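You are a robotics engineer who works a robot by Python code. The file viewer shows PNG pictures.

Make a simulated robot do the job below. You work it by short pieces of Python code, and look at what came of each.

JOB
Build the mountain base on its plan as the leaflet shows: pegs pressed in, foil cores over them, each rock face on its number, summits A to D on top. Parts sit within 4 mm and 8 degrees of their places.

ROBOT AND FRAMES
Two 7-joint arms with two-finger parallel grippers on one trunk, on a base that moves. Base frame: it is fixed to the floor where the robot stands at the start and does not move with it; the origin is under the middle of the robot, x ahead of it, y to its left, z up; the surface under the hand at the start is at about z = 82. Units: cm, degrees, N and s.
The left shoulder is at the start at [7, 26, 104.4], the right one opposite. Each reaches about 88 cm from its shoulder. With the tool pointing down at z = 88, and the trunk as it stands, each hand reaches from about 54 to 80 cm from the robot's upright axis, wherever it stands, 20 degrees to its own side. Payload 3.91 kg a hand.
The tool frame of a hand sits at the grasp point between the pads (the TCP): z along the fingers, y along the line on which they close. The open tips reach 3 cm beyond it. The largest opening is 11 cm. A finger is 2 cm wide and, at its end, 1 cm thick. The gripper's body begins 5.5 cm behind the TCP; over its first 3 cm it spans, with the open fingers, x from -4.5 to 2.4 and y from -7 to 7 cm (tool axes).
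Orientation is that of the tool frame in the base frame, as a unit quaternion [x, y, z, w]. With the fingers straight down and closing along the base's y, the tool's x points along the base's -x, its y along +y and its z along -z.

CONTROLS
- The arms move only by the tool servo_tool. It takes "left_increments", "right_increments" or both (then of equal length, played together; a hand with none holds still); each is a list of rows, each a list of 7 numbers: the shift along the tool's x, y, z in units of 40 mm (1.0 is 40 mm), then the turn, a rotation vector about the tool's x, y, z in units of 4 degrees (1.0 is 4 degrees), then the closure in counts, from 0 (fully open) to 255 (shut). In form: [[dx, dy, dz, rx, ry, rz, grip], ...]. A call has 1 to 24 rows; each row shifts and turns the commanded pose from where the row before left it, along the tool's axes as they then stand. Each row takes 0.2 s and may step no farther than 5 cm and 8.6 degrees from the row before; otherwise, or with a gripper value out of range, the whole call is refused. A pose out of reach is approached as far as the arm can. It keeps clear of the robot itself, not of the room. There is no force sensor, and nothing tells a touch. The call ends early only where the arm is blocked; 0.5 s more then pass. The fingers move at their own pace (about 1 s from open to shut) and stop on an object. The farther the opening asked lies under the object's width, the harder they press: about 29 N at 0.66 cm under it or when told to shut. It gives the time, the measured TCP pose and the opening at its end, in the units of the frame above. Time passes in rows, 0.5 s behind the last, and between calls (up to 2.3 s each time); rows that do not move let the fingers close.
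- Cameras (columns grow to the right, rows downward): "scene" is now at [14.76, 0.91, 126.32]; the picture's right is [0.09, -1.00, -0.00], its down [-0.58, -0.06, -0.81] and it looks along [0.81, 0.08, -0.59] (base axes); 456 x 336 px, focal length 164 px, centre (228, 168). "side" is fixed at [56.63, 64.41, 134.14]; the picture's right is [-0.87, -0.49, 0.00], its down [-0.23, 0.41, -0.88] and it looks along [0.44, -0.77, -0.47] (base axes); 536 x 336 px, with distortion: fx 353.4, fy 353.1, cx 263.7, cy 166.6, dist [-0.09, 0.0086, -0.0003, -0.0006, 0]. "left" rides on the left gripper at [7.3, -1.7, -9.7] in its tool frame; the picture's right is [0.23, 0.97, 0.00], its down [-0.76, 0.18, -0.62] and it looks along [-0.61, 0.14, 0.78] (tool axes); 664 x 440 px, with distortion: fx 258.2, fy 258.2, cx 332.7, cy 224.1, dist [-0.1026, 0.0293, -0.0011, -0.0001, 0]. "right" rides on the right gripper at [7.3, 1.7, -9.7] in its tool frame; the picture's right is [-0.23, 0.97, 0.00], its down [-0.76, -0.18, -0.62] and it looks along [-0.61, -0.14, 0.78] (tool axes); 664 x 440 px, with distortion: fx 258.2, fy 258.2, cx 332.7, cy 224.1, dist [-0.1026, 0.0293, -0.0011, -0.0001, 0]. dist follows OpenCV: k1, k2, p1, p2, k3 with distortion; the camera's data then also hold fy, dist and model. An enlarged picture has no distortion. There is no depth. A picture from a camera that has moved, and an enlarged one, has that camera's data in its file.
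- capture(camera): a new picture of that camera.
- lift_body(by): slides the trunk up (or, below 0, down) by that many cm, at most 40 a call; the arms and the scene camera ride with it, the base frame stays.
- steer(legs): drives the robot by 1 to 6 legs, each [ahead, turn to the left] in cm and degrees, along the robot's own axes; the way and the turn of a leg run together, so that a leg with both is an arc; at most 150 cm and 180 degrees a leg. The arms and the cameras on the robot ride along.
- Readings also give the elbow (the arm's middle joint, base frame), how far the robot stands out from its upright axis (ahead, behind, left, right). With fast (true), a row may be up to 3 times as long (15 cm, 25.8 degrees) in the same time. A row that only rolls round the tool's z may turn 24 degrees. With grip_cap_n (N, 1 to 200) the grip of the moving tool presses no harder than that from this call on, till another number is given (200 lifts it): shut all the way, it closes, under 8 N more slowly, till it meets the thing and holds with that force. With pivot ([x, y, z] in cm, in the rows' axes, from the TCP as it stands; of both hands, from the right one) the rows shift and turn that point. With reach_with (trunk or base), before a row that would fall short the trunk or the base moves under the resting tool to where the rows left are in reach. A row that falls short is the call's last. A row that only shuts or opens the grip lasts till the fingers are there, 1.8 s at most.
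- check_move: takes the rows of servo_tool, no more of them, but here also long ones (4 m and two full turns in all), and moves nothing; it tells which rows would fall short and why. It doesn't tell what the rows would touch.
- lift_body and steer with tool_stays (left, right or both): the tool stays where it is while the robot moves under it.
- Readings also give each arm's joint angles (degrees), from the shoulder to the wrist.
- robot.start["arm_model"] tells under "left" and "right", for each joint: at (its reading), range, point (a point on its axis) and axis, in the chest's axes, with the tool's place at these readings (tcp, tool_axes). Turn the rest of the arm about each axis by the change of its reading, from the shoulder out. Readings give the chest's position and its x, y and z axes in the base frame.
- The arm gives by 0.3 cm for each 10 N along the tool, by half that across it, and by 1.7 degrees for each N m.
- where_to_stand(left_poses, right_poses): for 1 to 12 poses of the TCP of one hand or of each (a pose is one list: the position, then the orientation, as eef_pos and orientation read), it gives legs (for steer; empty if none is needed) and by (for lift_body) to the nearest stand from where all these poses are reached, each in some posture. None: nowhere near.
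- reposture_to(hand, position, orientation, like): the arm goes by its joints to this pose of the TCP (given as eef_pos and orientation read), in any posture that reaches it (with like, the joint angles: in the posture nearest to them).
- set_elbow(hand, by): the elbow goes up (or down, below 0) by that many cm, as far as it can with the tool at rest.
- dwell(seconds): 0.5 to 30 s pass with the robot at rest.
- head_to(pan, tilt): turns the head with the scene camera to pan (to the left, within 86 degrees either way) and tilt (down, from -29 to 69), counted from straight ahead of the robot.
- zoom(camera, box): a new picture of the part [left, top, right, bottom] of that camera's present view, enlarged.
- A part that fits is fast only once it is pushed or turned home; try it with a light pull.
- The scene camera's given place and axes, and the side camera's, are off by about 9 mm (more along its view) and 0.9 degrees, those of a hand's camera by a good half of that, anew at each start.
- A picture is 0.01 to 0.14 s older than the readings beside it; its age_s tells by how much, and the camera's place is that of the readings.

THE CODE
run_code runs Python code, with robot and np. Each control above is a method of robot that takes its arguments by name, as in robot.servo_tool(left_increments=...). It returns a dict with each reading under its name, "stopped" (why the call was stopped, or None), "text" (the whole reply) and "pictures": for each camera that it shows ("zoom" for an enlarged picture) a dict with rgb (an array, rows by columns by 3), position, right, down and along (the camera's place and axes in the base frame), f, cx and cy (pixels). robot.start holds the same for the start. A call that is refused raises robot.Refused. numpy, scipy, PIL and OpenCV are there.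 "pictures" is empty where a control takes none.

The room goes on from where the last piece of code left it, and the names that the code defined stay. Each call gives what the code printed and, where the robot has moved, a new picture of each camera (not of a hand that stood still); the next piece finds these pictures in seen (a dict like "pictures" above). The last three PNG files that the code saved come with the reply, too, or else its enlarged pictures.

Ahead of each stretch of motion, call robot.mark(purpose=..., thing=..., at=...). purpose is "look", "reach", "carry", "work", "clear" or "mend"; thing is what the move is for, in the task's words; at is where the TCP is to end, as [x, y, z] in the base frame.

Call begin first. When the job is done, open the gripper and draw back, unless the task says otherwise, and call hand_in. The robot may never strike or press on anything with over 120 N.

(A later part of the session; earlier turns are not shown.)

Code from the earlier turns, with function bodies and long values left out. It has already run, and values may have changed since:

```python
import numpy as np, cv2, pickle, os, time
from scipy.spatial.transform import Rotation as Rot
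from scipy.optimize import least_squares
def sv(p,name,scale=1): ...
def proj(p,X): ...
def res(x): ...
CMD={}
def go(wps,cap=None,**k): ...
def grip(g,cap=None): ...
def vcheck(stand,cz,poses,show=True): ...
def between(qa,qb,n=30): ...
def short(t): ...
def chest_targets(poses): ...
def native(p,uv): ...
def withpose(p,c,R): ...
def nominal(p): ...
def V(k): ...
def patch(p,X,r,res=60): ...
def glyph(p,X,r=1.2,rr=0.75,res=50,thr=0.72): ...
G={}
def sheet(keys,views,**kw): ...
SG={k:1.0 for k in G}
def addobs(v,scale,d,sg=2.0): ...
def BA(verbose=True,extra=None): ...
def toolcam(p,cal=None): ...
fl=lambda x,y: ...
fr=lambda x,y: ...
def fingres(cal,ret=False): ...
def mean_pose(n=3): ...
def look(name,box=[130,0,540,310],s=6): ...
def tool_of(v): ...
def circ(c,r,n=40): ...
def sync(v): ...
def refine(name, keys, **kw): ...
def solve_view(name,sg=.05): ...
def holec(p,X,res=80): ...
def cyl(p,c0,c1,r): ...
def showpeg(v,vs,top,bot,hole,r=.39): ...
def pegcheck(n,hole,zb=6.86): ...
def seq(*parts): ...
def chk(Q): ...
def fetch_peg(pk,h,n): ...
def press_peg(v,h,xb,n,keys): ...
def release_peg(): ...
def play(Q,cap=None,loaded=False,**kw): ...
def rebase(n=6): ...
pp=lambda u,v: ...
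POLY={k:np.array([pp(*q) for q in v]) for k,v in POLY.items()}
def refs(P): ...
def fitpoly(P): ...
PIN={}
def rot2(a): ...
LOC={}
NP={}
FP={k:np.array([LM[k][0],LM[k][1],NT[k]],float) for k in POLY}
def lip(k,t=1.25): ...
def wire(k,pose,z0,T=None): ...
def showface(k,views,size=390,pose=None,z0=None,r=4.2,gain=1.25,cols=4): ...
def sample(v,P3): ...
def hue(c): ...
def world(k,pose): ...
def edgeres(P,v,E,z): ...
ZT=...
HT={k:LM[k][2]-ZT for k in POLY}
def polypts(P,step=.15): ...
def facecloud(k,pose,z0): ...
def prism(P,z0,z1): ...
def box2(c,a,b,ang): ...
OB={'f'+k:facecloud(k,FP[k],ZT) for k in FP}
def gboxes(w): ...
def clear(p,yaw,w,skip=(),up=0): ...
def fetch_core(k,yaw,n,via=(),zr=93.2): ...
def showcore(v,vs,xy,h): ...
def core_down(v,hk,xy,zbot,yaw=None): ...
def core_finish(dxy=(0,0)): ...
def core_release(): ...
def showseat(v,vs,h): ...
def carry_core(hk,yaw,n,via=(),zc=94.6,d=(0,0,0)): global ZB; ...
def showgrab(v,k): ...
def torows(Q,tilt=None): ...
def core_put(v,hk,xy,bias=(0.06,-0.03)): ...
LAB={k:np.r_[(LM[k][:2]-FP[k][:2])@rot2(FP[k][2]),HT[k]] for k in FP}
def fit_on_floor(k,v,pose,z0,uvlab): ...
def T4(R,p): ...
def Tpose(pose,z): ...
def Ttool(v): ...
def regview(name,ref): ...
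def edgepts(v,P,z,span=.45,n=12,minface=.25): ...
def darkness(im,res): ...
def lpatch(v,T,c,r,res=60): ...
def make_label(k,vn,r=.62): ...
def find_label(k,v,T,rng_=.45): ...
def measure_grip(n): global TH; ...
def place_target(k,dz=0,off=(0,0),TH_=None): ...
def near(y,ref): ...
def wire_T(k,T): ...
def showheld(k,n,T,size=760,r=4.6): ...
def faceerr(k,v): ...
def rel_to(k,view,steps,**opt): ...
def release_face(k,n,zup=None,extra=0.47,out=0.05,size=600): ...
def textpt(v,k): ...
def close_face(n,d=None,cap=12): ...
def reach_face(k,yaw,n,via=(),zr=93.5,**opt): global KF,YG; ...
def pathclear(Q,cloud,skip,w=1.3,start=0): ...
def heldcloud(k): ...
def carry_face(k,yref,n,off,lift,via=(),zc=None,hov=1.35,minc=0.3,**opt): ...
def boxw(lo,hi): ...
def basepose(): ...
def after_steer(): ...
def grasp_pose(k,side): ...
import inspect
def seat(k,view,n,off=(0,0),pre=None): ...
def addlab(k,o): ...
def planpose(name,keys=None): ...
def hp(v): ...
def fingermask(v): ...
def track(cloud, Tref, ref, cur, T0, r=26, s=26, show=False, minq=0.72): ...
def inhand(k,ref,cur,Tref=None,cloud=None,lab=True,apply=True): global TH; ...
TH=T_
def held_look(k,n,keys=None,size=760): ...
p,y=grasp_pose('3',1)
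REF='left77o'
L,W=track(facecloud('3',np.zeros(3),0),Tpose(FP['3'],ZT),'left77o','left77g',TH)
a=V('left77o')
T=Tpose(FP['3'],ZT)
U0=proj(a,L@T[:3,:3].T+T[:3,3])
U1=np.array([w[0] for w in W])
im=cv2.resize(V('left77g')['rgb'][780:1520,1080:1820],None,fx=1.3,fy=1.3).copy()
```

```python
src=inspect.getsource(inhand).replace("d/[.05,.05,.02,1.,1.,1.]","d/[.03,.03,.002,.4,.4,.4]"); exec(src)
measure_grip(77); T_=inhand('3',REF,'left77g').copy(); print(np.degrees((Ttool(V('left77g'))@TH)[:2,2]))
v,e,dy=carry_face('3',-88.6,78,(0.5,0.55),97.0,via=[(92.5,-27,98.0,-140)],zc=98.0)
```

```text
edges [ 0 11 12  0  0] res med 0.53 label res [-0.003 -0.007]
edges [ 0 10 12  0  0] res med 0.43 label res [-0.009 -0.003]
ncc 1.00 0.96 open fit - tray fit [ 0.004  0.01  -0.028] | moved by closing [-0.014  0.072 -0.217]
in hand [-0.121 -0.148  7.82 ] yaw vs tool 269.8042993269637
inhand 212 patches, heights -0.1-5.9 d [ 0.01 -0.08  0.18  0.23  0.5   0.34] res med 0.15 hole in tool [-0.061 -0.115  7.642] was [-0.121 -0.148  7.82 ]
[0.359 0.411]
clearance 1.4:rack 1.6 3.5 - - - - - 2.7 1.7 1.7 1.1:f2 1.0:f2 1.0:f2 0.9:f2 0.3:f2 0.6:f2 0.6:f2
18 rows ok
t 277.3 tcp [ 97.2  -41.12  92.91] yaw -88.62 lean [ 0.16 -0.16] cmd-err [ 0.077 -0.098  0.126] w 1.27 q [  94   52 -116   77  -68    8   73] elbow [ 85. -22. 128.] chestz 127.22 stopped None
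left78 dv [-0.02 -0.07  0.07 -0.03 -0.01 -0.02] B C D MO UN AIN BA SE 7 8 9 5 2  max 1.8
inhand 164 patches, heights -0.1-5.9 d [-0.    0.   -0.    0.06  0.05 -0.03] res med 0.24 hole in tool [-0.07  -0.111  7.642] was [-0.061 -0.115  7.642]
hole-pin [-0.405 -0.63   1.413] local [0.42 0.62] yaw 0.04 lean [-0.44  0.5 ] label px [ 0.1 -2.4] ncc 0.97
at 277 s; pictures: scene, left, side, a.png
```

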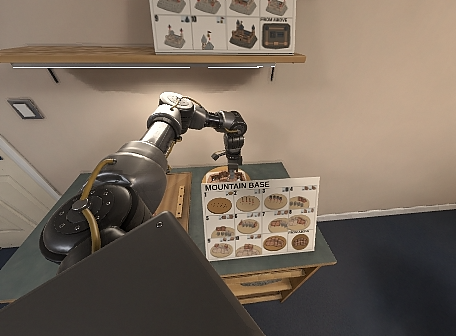

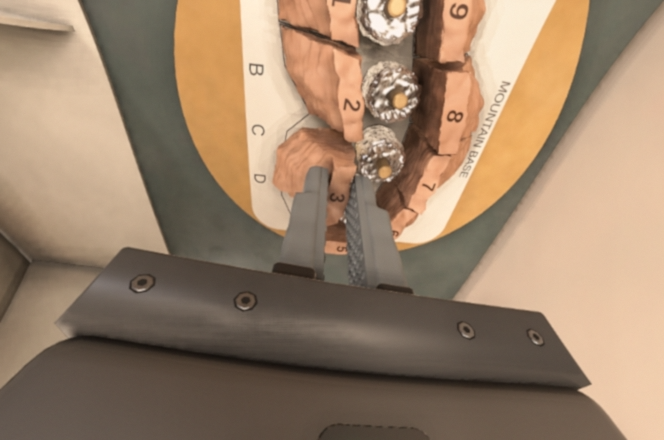

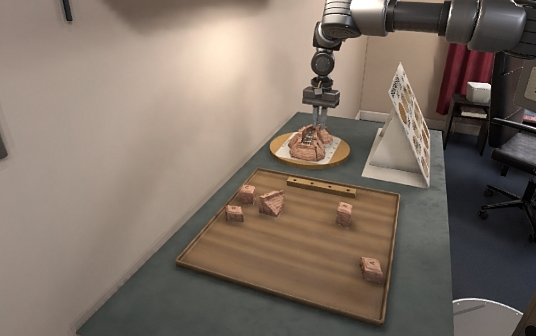

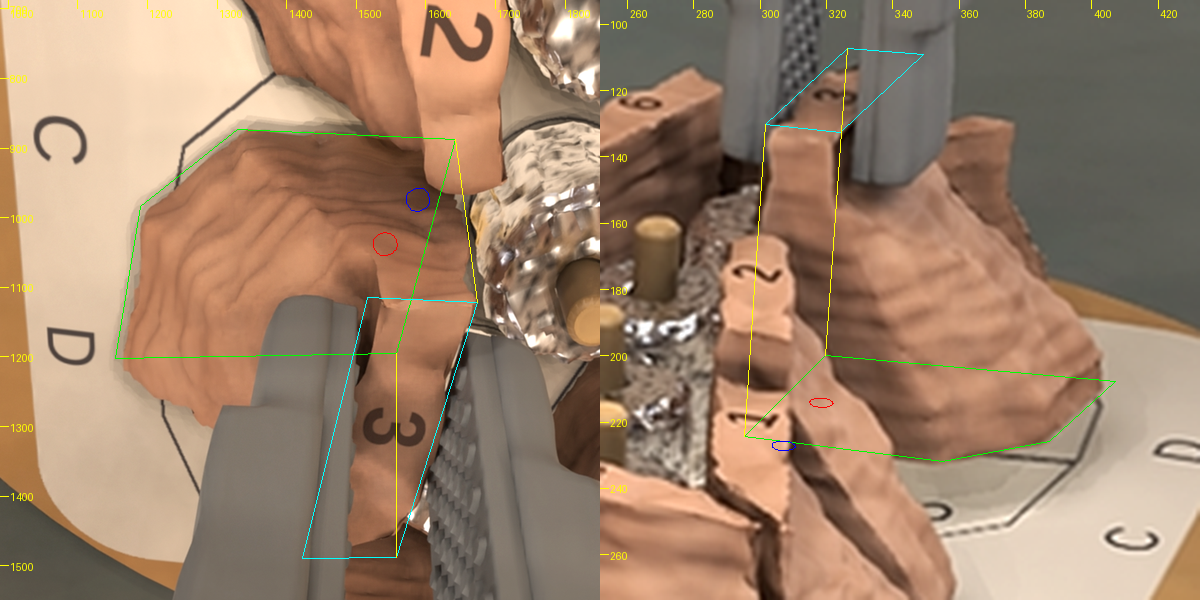

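```python
def inhand(k,ref,cur,Tref=None,cloud=None,lab=True,apply=True,pr=(.1,.1,.01,1.,1.,1.),c=None):
    global TH
    Tref=Tpose(FP[k],ZT) if Tref is None else Tref; cloud=facecloud(k,np.zeros(3),0) if cloud is None else cloud
    L,W=track(cloud,Tref,ref,cur,TH); b=V(cur); Tb=Ttool(b); L=list(L); n=len(L); wt=[min(1,np.sqrt(15/max(n,1)))]*n
    if lab:
        uv,q=find_label(k,b,Tb@TH)
        if uv is not None and q>.9: L.append(LAB[k]); W.append((uv,np.eye(2)*.5)); wt.append(1.)
    L=np.array(L); U=np.array([w[0] for w in W]); M=np.array([w[1] for w in W]); c=np.array([0,0,HT[k]-.5]) if c is None else c; wt=np.array(wt)
    def mk(d):
        D=np.eye(4); D[:3,:3]=Rot.from_rotvec(d[3:],degrees=True).as_matrix(); D[:3,3]=c-D[:3,:3]@c+d[:3]; return TH@D
    def res(d):
        T=Tb@mk(d); return np.einsum('nij,nj->ni',M,proj(b,L@T[:3,:3].T+T[:3,3])-U)
    def f(d):
        e=res(d)/.5; return np.r_[(np.sign(e)*np.sqrt(np.log1p(e*e))*wt[:,None]).ravel(),d/pr]
    s0=least_squares(lambda d:np.r_[(res(d)*wt[:,None]).ravel(),d/pr],np.zeros(6),loss='soft_l1'); s=least_squares(f,s0.x*[1,1,0,1,1,1]+1e-4); T=mk(s.x)
    print('inhand',n,'patches d',s.x.round(2),'res med %.2f'%np.median(np.abs(res(s.x))),'hole in tool',T[:3,3].round(3),'was',TH[:3,3].round(3))
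    if apply: TH=T
    return T
TA=TH.copy(); measure_grip(77); inhand('3',REF,'left77g'); TB=inhand('3',REF,'left78').copy()
sd=V('side78'); ims=[]
for Tt in (TA,TB):
    T=Ttool(V('left78'))@Tt; P=np.c_[LOC['3'],np.zeros(5)]@T[:3,:3].T+T[:3,3]; U=proj(sd,P); K=8; x0,y0=290,100
    im=cv2.resize(sd['rgb'][y0:y0+145,x0:x0+125],None,fx=K*.7,fy=K*.7,interpolation=cv2.INTER_CUBIC).copy()
    cv2.polylines(im,[((U-[x0,y0]+.5)*K*.7).astype(np.int32)],True,(0,255,0),1)
    u=proj(sd,T[:3,:3]@LAB['3']+T[:3,3])[0]; cv2.circle(im,tuple(((u-[x0,y0]+.5)*K*.7).astype(int)),3,(255,0,0),-1); ims.append(im)
sv(np.hstack(ims),'a.png')
```

```text
edges [ 0 11 12  0  0] res med 0.53 label res [-0.003 -0.007]
edges [ 0 10 12  0  0] res med 0.43 label res [-0.009 -0.003]
ncc 1.00 0.96 open fit - tray fit [ 0.004  0.01  -0.028] | moved by closing [-0.014  0.072 -0.217]
in hand [-0.121 -0.148  7.82 ] yaw vs tool 269.8042993269637
inhand 212 patches d [-0.01 -0.01  0.    0.06 -0.02  0.29] res med 0.15 hole in tool [-0.12  -0.145  7.817] was [-0.121 -0.148  7.82 ]
inhand 164 patches d [ 0.    0.    0.    0.04  0.1  -0.04] res med 0.21 hole in tool [-0.127 -0.137  7.815] was [-0.12  -0.145  7.817]
at 277 s; pictures: a.png
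```

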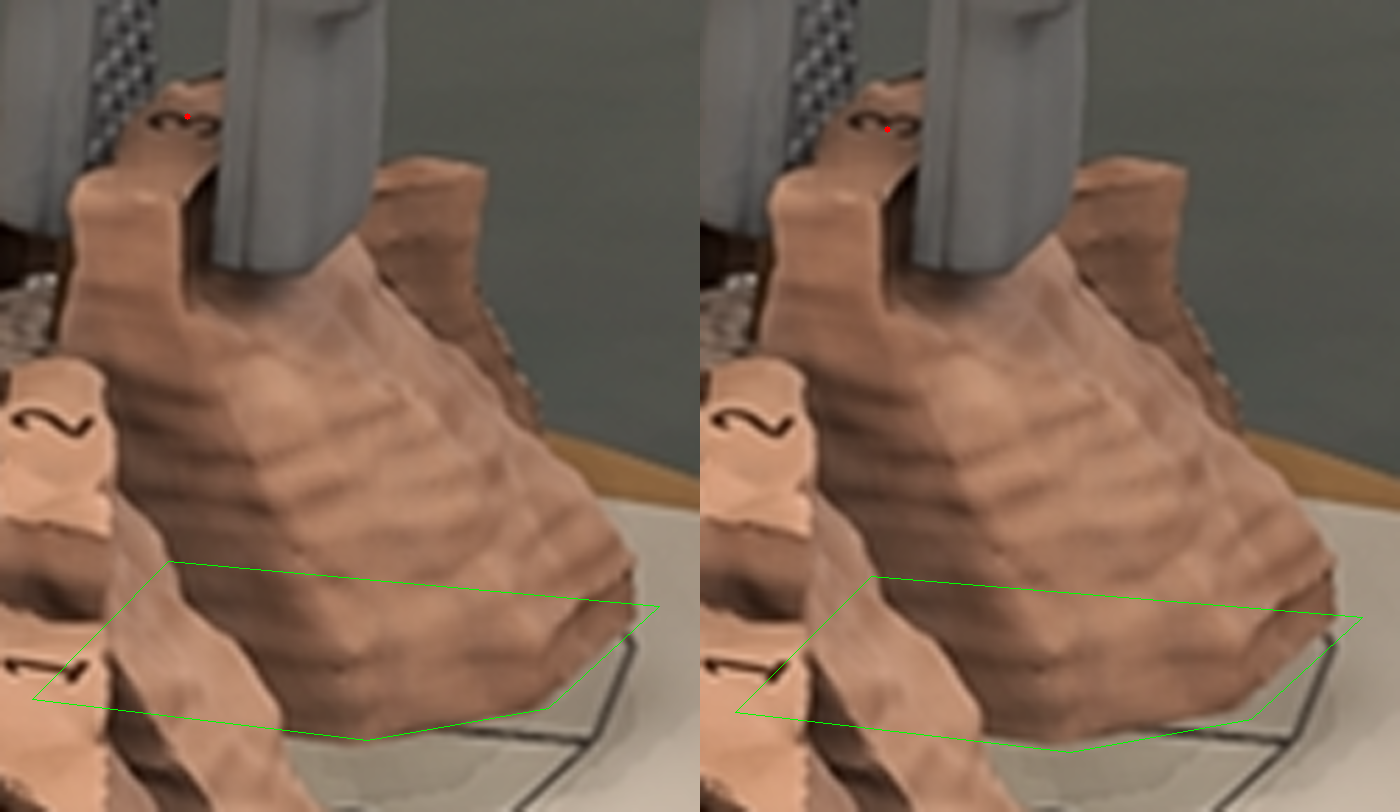

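```python
v=V('left78'); faceerr('3',v); APPLY=False
play(rel_to('3',v,[(1.05,(0.16,0.18)),(0.9,(0.04,0.04))],v=0.4,acc=0.2,vend=0.12,r=0.1)); v,e,dy=held_look('3',79,size=500)
```

```text
hole-pin [-0.43  -0.688  1.24 ] local [0.45 0.68] yaw -0.02 lean [0.02 0.33] label px [-0.1  0.8] ncc 0.97
t 278.7 tcp [ 97.49 -40.44  92.55] yaw -88.70 lean [ 0.24 -0.08] cmd-err [-0.011 -0.046  0.106] w 1.27 q [  94   53 -116   76  -67    8   72] elbow [ 85. -22. 127.] chestz 127.22 stopped None
left79 dv [ 0.04 -0.06 -0.   -0.05 -0.03  0.  ] B C D MO UN AIN BA SE 7 8 9 5 1 2  max 1.6
inhand 126 patches d [-0.   -0.    0.    0.04 -0.02  0.01] res med 0.21 hole in tool [-0.127 -0.138  7.812] was [-0.127 -0.137  7.815]
hole-pin [-0.06  -0.032  0.913] local [0.06 0.03] yaw 0.00 lean [0.04 0.3 ] label px [-0.1  0.8] ncc 0.97
at 279 s; pictures: scene, left, side, a.png
```

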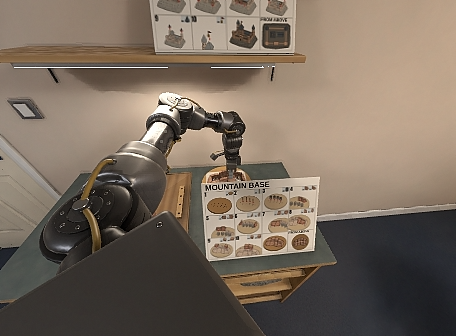

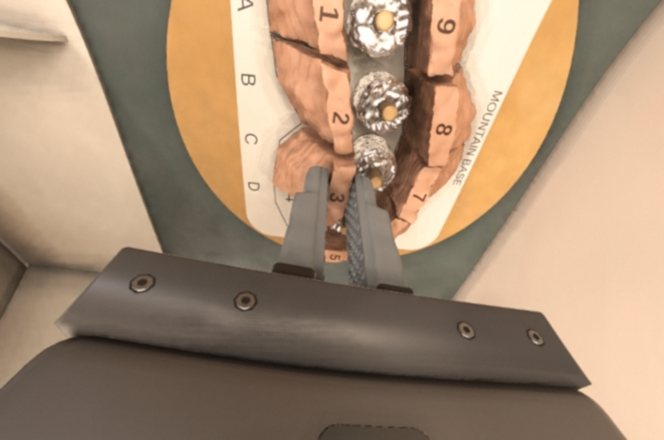

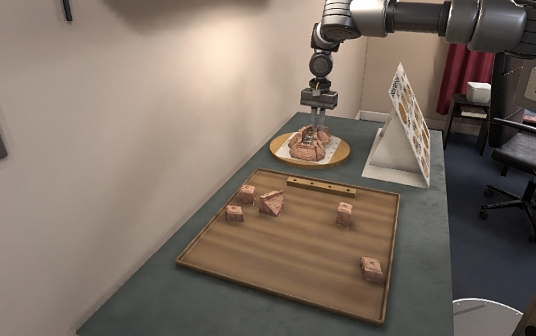

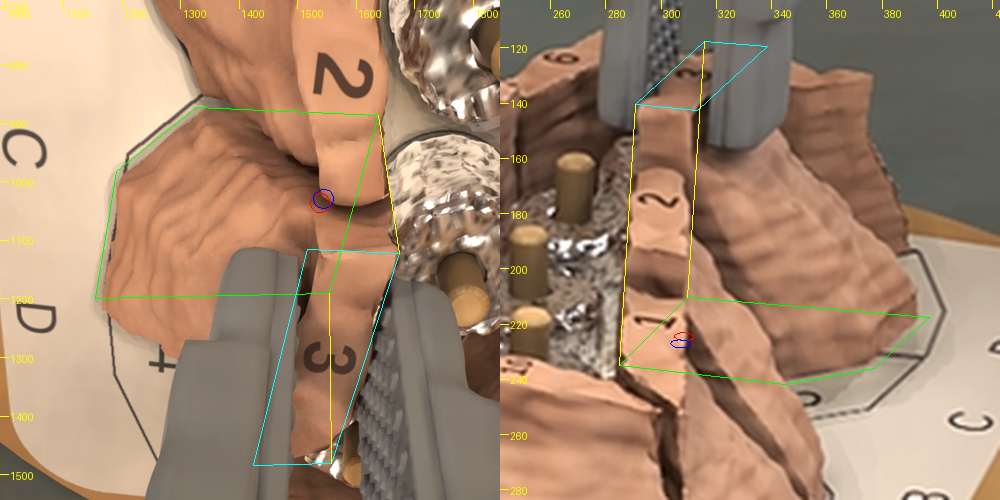

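```python
seat('3',v,80,(0.04,0.03)); release_face('3',81,extra=0.55)
```

```text
t 280.4 tcp [ 97.41 -40.41  91.53] yaw -88.70 lean [ 0.24 -0.08] cmd-err [-0.1    0.002  0.148] w 1.27 q [  92   53 -116   75  -66    7   72] elbow [ 85. -22. 127.] chestz 127.22 stopped None
left80 dv [ 0.05  0.06  0.03 -0.05 -0.   -0.02] B C D MO UN AIN BA SE 7 8 9 5 1  max 2.1
inhand 107 patches d [-0.    0.    0.   -0.11 -0.05  0.07] res med 0.25 hole in tool [-0.119 -0.14   7.812] was [-0.127 -0.137  7.815]
hole-pin [-0.126 -0.049 -0.065] local [0.13 0.05] yaw -0.02 lean [-0.02  0.33] label px [-0.1  0.9] ncc 0.97
t 282.2 tcp [ 97.46 -40.5   94.26] yaw -88.70 lean [ 0.16 -0.16] cmd-err [-0.    -0.087  0.06 ] w 2.27 q [  96   53 -116   77  -70    8   72] elbow [ 85. -22. 129.] chestz 127.2 stopped None
left81 dv [ 0.06 -0.07 -0.02 -0.04 -0.01  0.  ] B C D MO UN AIN BA SE 7 8 9 5 1  max 1.9
label off its place [-0.133 -0.002] ncc 1.00
at 282 s; pictures: scene, left, side, b.png, a.png
```

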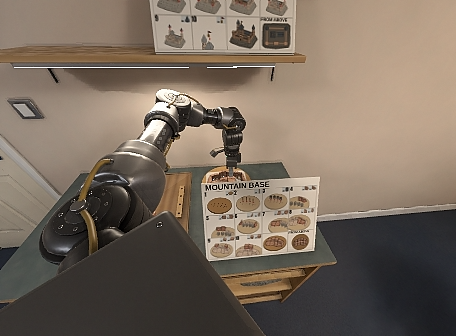

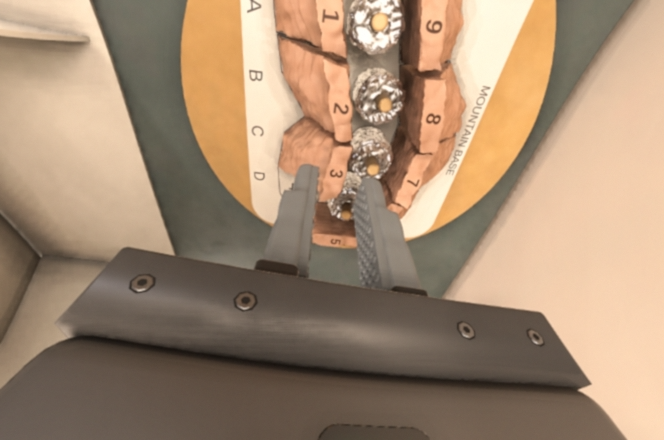

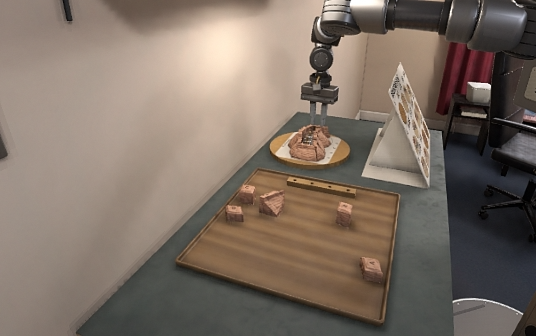

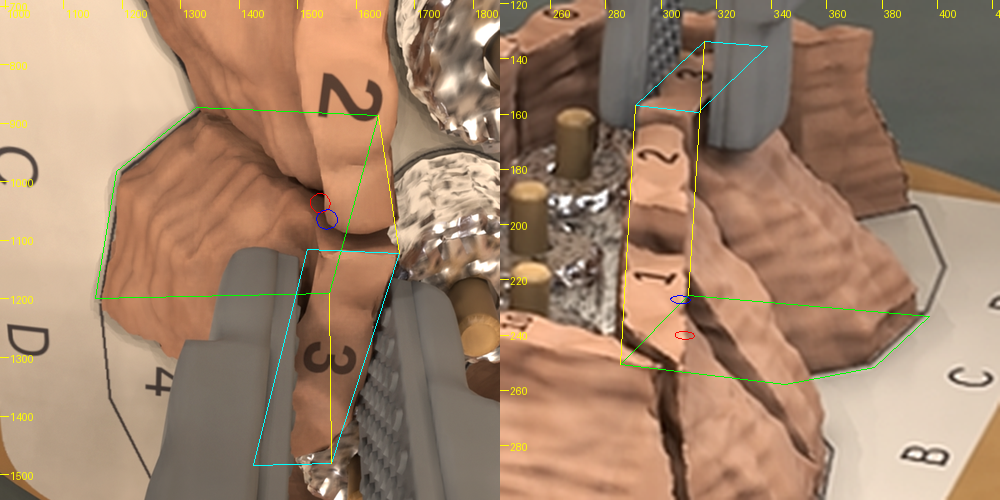

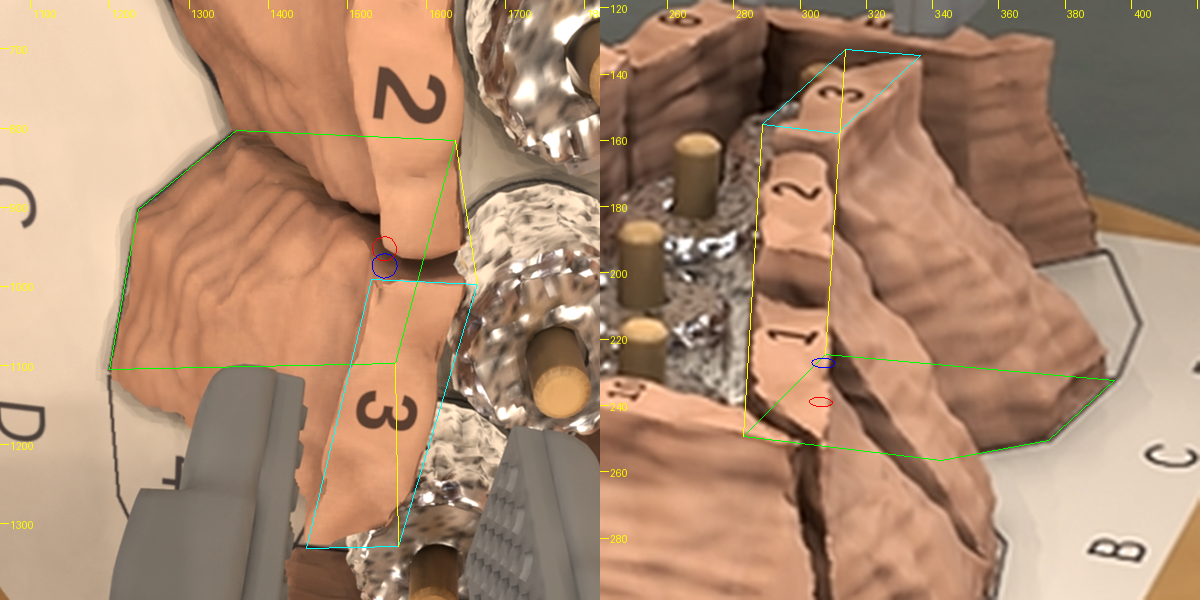

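```python
addlab('3',(-0.133,-0.002))
print(LOC['4'].round(2))
for k in '35':
    P=POLY[k] if not isinstance(POLY[k],dict) else None
    print(k,((np.array(P)[:,:2]-PIN['4'])@rot2(NP['4'])).round(2).tolist())
p,y=grasp_pose('4',1); print(p,y-360,clear(p,y,2.3,['f4']))
dd=reach_face('4',-115.5,82,zr=94.5)
```

```text
[[-0.67  2.05]
 [-0.67 -2.05]
 [ 3.79  0.35]
 [ 2.81  2.63]
 [ 0.62  5.05]]
3 [[-0.66, -2.18], [0.24, -5.95], [3.37, -4.54], [4.32, -2.67], [3.81, 0.23]]
5 [[-4.09, 0.94], [-0.71, 2.12], [0.56, 5.07], [-2.99, 4.34], [-7.28, 2.02]]
[93.999 -0.177 89.329] -115.51520969178199 (2.1, 'sC')
16 rows ok
t 285.9 tcp [93.8   0.17 89.2 ] yaw -115.58 lean [-0.38  0.17] cmd-err [-0.199  0.347 -0.129] w 2.27 q [  85   98 -114   77  -62    7    2] elbow [ 73.   5. 126.] chestz 127.27 stopped None
left82o dv [ 0.    0.05  0.   -0.01  0.    0.  ] res {'4': 0.3}
want-minus-tcp [ 0.191 -0.282  0.063] tool axes [-0.172  0.294 -0.065] yaw -115.51520969178199 -115.65221764113893 ncc 0.9726042
at 286 s; pictures: scene, left, side, a.png
```

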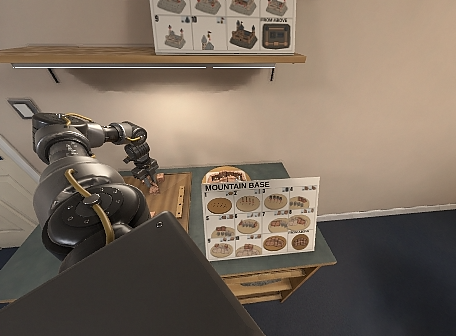

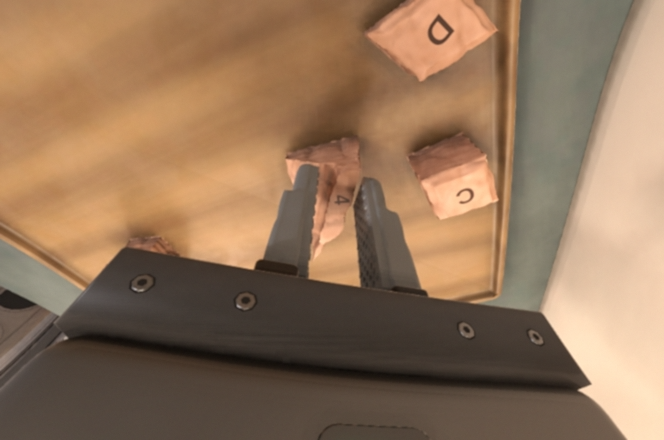

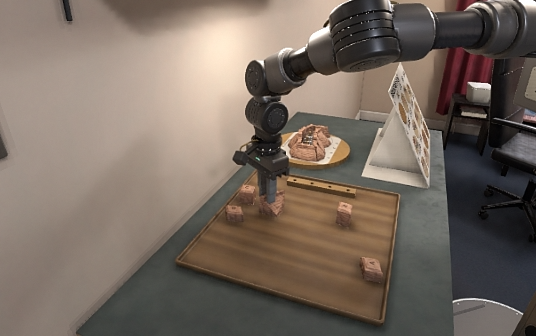

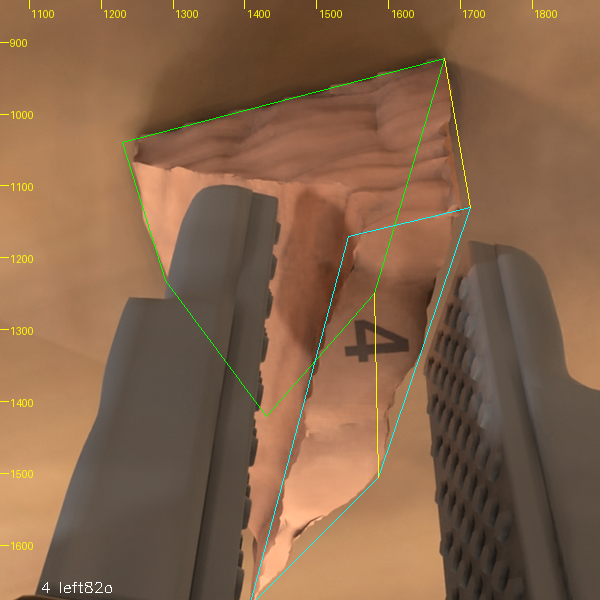

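```python
d=np.array([0.13,-0.17,0.05]); play(seq(('go',[tuple(CMD['p']+d)],dict(v=0.2,acc=0.15))))
look('left83o',[100,0,560,300]); uv,q=find_label('4',V('left83o'),Tpose(FP['4'],ZT)); G['4','left83o']=uv; SG['4','left83o']=1.0; v=solve_view('left83o')
pt,Rt=tool_of(v); dd=(grasp_pose('4',1)[0]-pt)@Rt; print(dd)
if abs(dd[1])<0.13:
    close_face(83); REF='left83o'; APPLY=True; inhand('4',REF,'left83g'); print(place_target('4'))
```

```text
t 286.6 tcp [93.97 -0.19 89.45] yaw -115.58 lean [-0.38  0.17] cmd-err [-0.159  0.157  0.071] w 2.27 q [  85   98 -113   77  -63    7    2] elbow [ 73.   4. 126.] chestz 127.27 stopped None
left83o dv [ 0.03 -0.05 -0.    0.01  0.01  0.  ] res {'4': 0.4}
[-0.064  0.057  0.064]
t 288.4 tcp [93.95 -0.2  89.43] yaw -115.58 lean [-0.06  0.1 ] cmd-err [-0.179  0.147  0.051] w 1.27 q [  84   98 -113   77  -62    7    2] elbow [ 73.   5. 126.] chestz 127.41 stopped None
regview 5 dv [ 0.04 -0.01  0.02  0.01  0.    0.  ] med px 0.55
edges [ 0 12  0  0  0] res med 0.58 label res [-0.     0.005]
edges [ 0 12  0  0  0] res med 0.75 label res [ 0.    -0.011]
ncc 0.99 0.97 open fit - tray fit [-0.003 -0.007 -0.157] | moved by closing [-0.081 -0.007 -0.381]
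in hand [-0.118 -0.063  6.9  ] yaw vs tool 269.50416456730426
inhand 110 patches d [-0.   -0.01  0.   -0.16 -0.12  0.42] res med 0.10 hole in tool [-0.096 -0.069  6.896] was [-0.118 -0.063  6.9  ]
(array([ 97.162, -44.323,  90.688]), np.float64(-101.95272713727032))
at 288 s; pictures: scene, left, side, a.png
```

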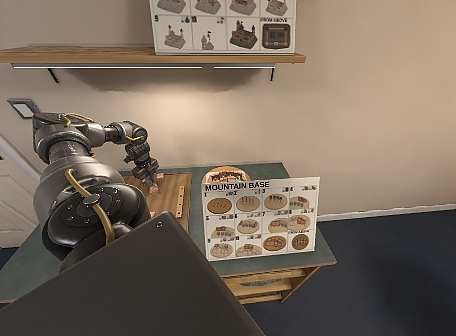

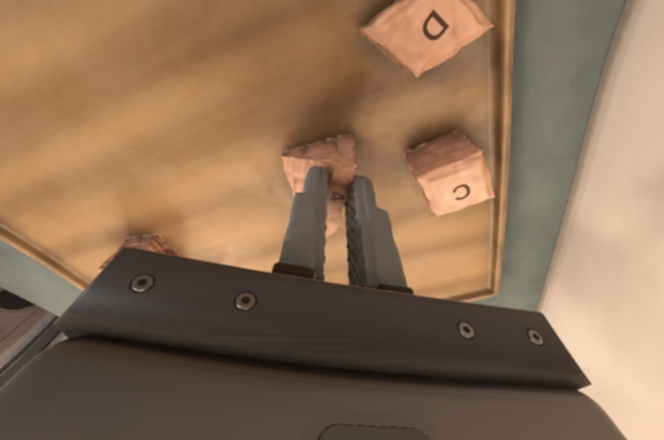

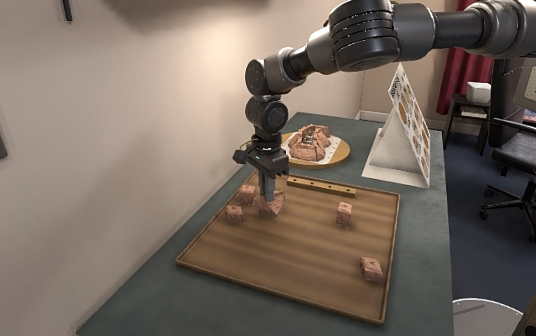

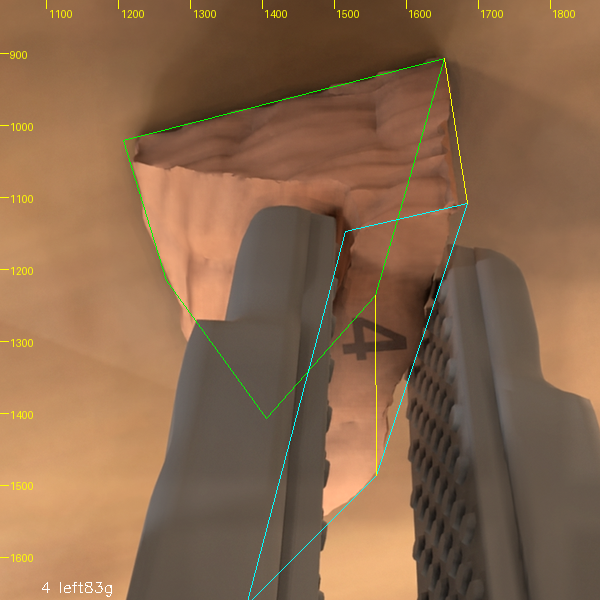

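```python
v,e,dy=carry_face('4',-102,84,(1.2,1.3),96.0,via=[(92.5,-27,97.8,-106)],zc=98.0,minc=0.45)
```

```text
clearance 2.4 3.0 3.2 - - - - - 2.5 2.2 2.0 1.6 1.6 1.0:f3 0.7:f5 0.7:f5 0.6:f5
17 rows ok
t 292.4 tcp [ 95.86 -45.34  92.02] yaw -102.09 lean [-0.16  0.02] cmd-err [ 0.143  0.005 -0.018] w 1.26 q [  94   47 -117   75  -67    8   64] elbow [ 85. -26. 127.] chestz 126.9 stopped None
left84 dv [-0.07  0.01  0.   -0.01 -0.03 -0.01] B C AIN BA SE 7 5 3  max 2.2
inhand 78 patches d [ 0.    0.01  0.    0.09  0.05 -0.08] res med 0.18 hole in tool [-0.114 -0.07   6.892] was [-0.096 -0.069  6.896]
hole-pin [-1.442 -0.992  1.412] local [1.2  1.27] yaw -0.29 lean [0.16 0.11] label px [0.  1.1] ncc 0.97
at 292 s; pictures: scene, left, side, a.png
```

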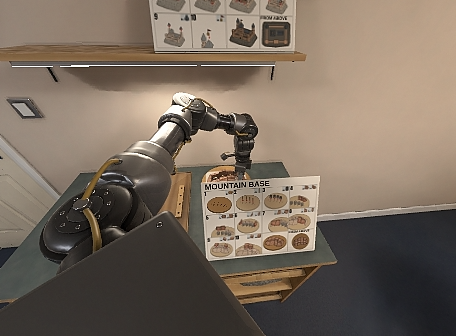

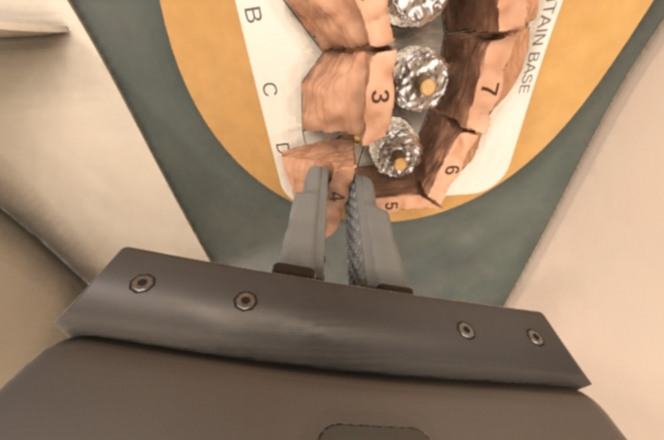

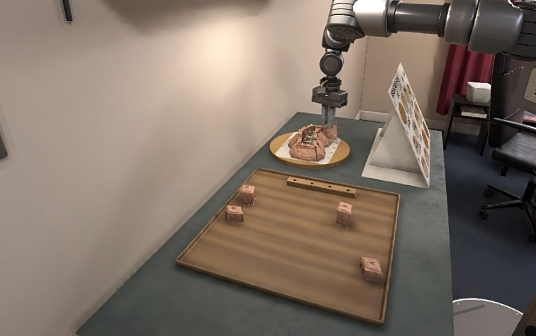

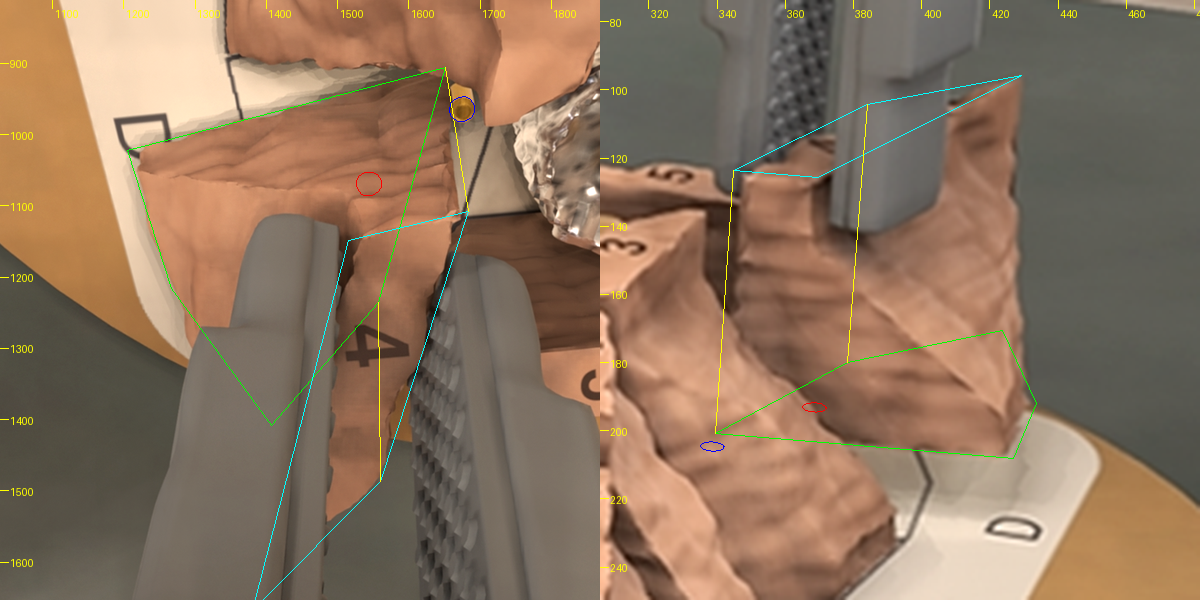

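```python
APPLY=False
play(rel_to('4',v,[(1.1,(0.5,0.55)),(0.98,(0.16,0.17))],v=0.45,acc=0.2,vend=0.12,r=0.1)); v,e,dy=held_look('4',85,size=500)
```

```text
t 293.7 tcp [ 97.01 -44.37  91.67] yaw -101.61 lean [-0.25 -0.06] cmd-err [0.037 0.124 0.063] w 1.26 q [  93   47 -117   72  -67   10   62] elbow [ 85. -26. 127.] chestz 126.91 stopped None
left85 dv [-0.01 -0.    0.03  0.03  0.07  0.02] B C D AIN BA SE 7 3  max 1.8
inhand 27 patches d [ 0.   -0.01  0.    0.18  0.2   0.04] res med 0.13 hole in tool [-0.121 -0.057  6.887] was [-0.114 -0.07   6.892]
hole-pin [-0.204 -0.051  0.94 ] local [0.19 0.09] yaw 0.24 lean [0.21 0.17] label px [0.1 1.1] ncc 0.97
at 294 s; pictures: scene, left, side, a.png
```

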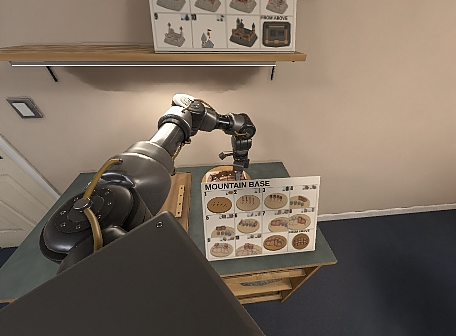

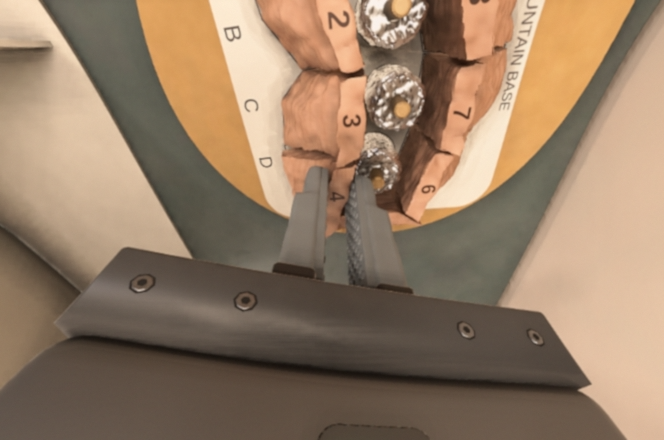

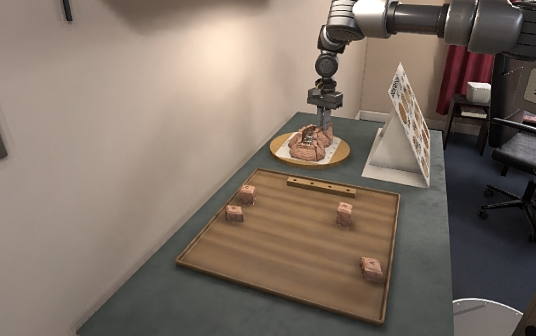

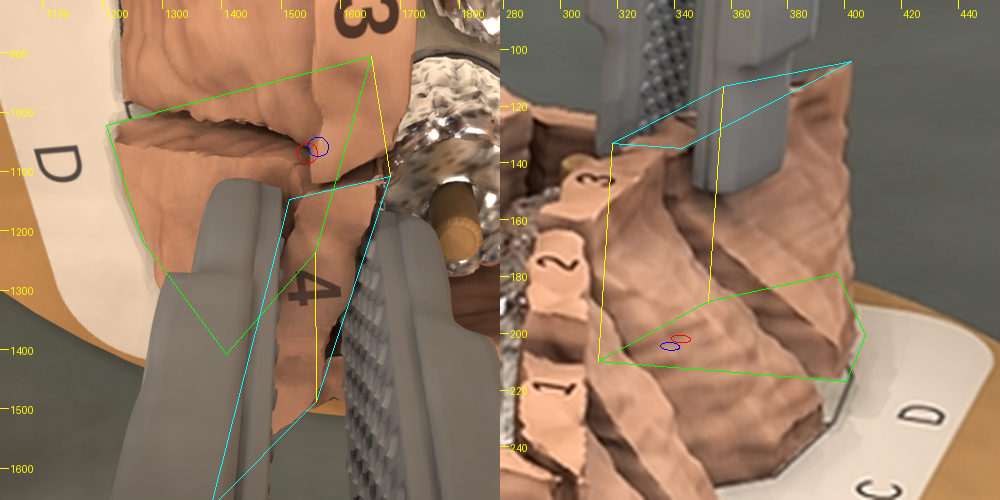

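```python
pathclear(rel_to('4',v,[(0.86,(0.04,0.05)),(0,(0.04,0.05))],v=0.25,acc=0.15,r=0.05),None,['f4'],w=1.75)
REF=None
seat('4',v,86,(0.03,0.05),pre=0.87)
```

```text
clearance 0.2:pegD 0.0:pegD 0.0:pegD 0.0:pegD 0.0:pegD
t 295.1 tcp [ 97.07 -44.51  90.61] yaw -101.61 lean [-0.09 -0.07] cmd-err [-0.075 -0.015  0.093] w 1.27 q [  92   47 -117   71  -66    9   61] elbow [ 85. -26. 126.] chestz 126.91 stopped None
left86 dv [ 0.07 -0.04  0.02 -0.    0.01  0.  ] B C D AIN BA SE 3  max 0.2
hole-pin [-0.043 -0.081 -0.046] local [0.03 0.09] yaw 0.24 lean [0.14 0.17] label px [0.  1.2] ncc 0.97
at 295 s; pictures: scene, left, side, b.png
```

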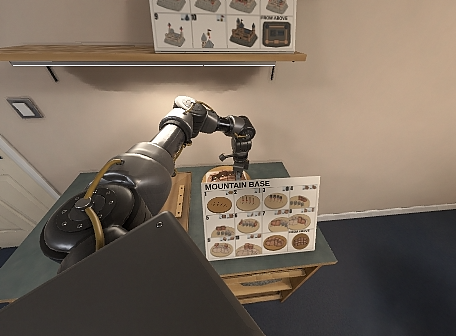

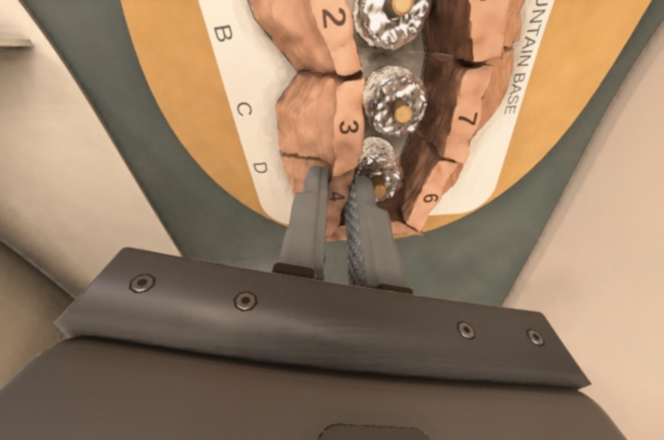

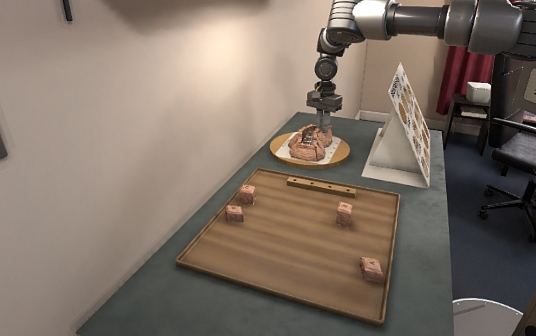

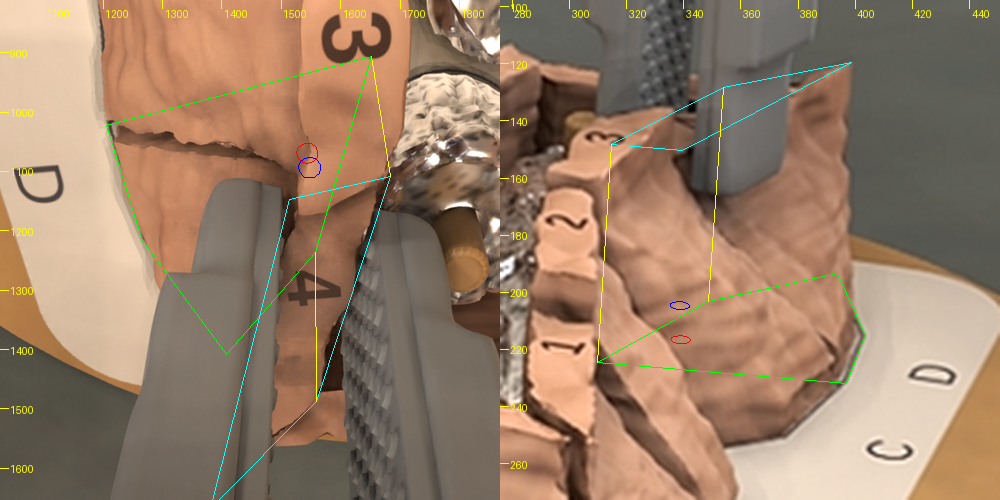

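```python
pt,Rt=tool_of(V('left86')); L=(OB['pegD']-pt)@Rt; L=L[(np.abs(L[:,0])<1)&(L[:,2]<3)]; gap=np.abs(L[:,1]).min()-1.27/2-1.0; print('gap finger-peg',gap, 'peg r',np.linalg.norm(OB['pegD'][:,:2]-OB['pegD'][:,:2].mean(0),axis=1).max())
release_face('4',87,extra=float(np.clip(2*gap-0.08,0.38,0.5)),out=0.06)
```

```text
gap finger-peg 0.3198139462430536 peg r 0.4000000000002615
t 297.1 tcp [ 97.19 -44.34  94.2 ] yaw -102.09 lean [-0.09 -0.07] cmd-err [0.104 0.142 0.   ] w 2.22 q [  96   48 -118   74  -69   10   61] elbow [ 85. -25. 128.] chestz 127.04 stopped None
left87 dv [-0.03  0.07  0.02 -0.01 -0.06  0.05] B C D AIN BA SE 7 3  max 1.7
label off its place [-0.049 -0.055] ncc 0.99
at 297 s; pictures: scene, left, side, a.png
```

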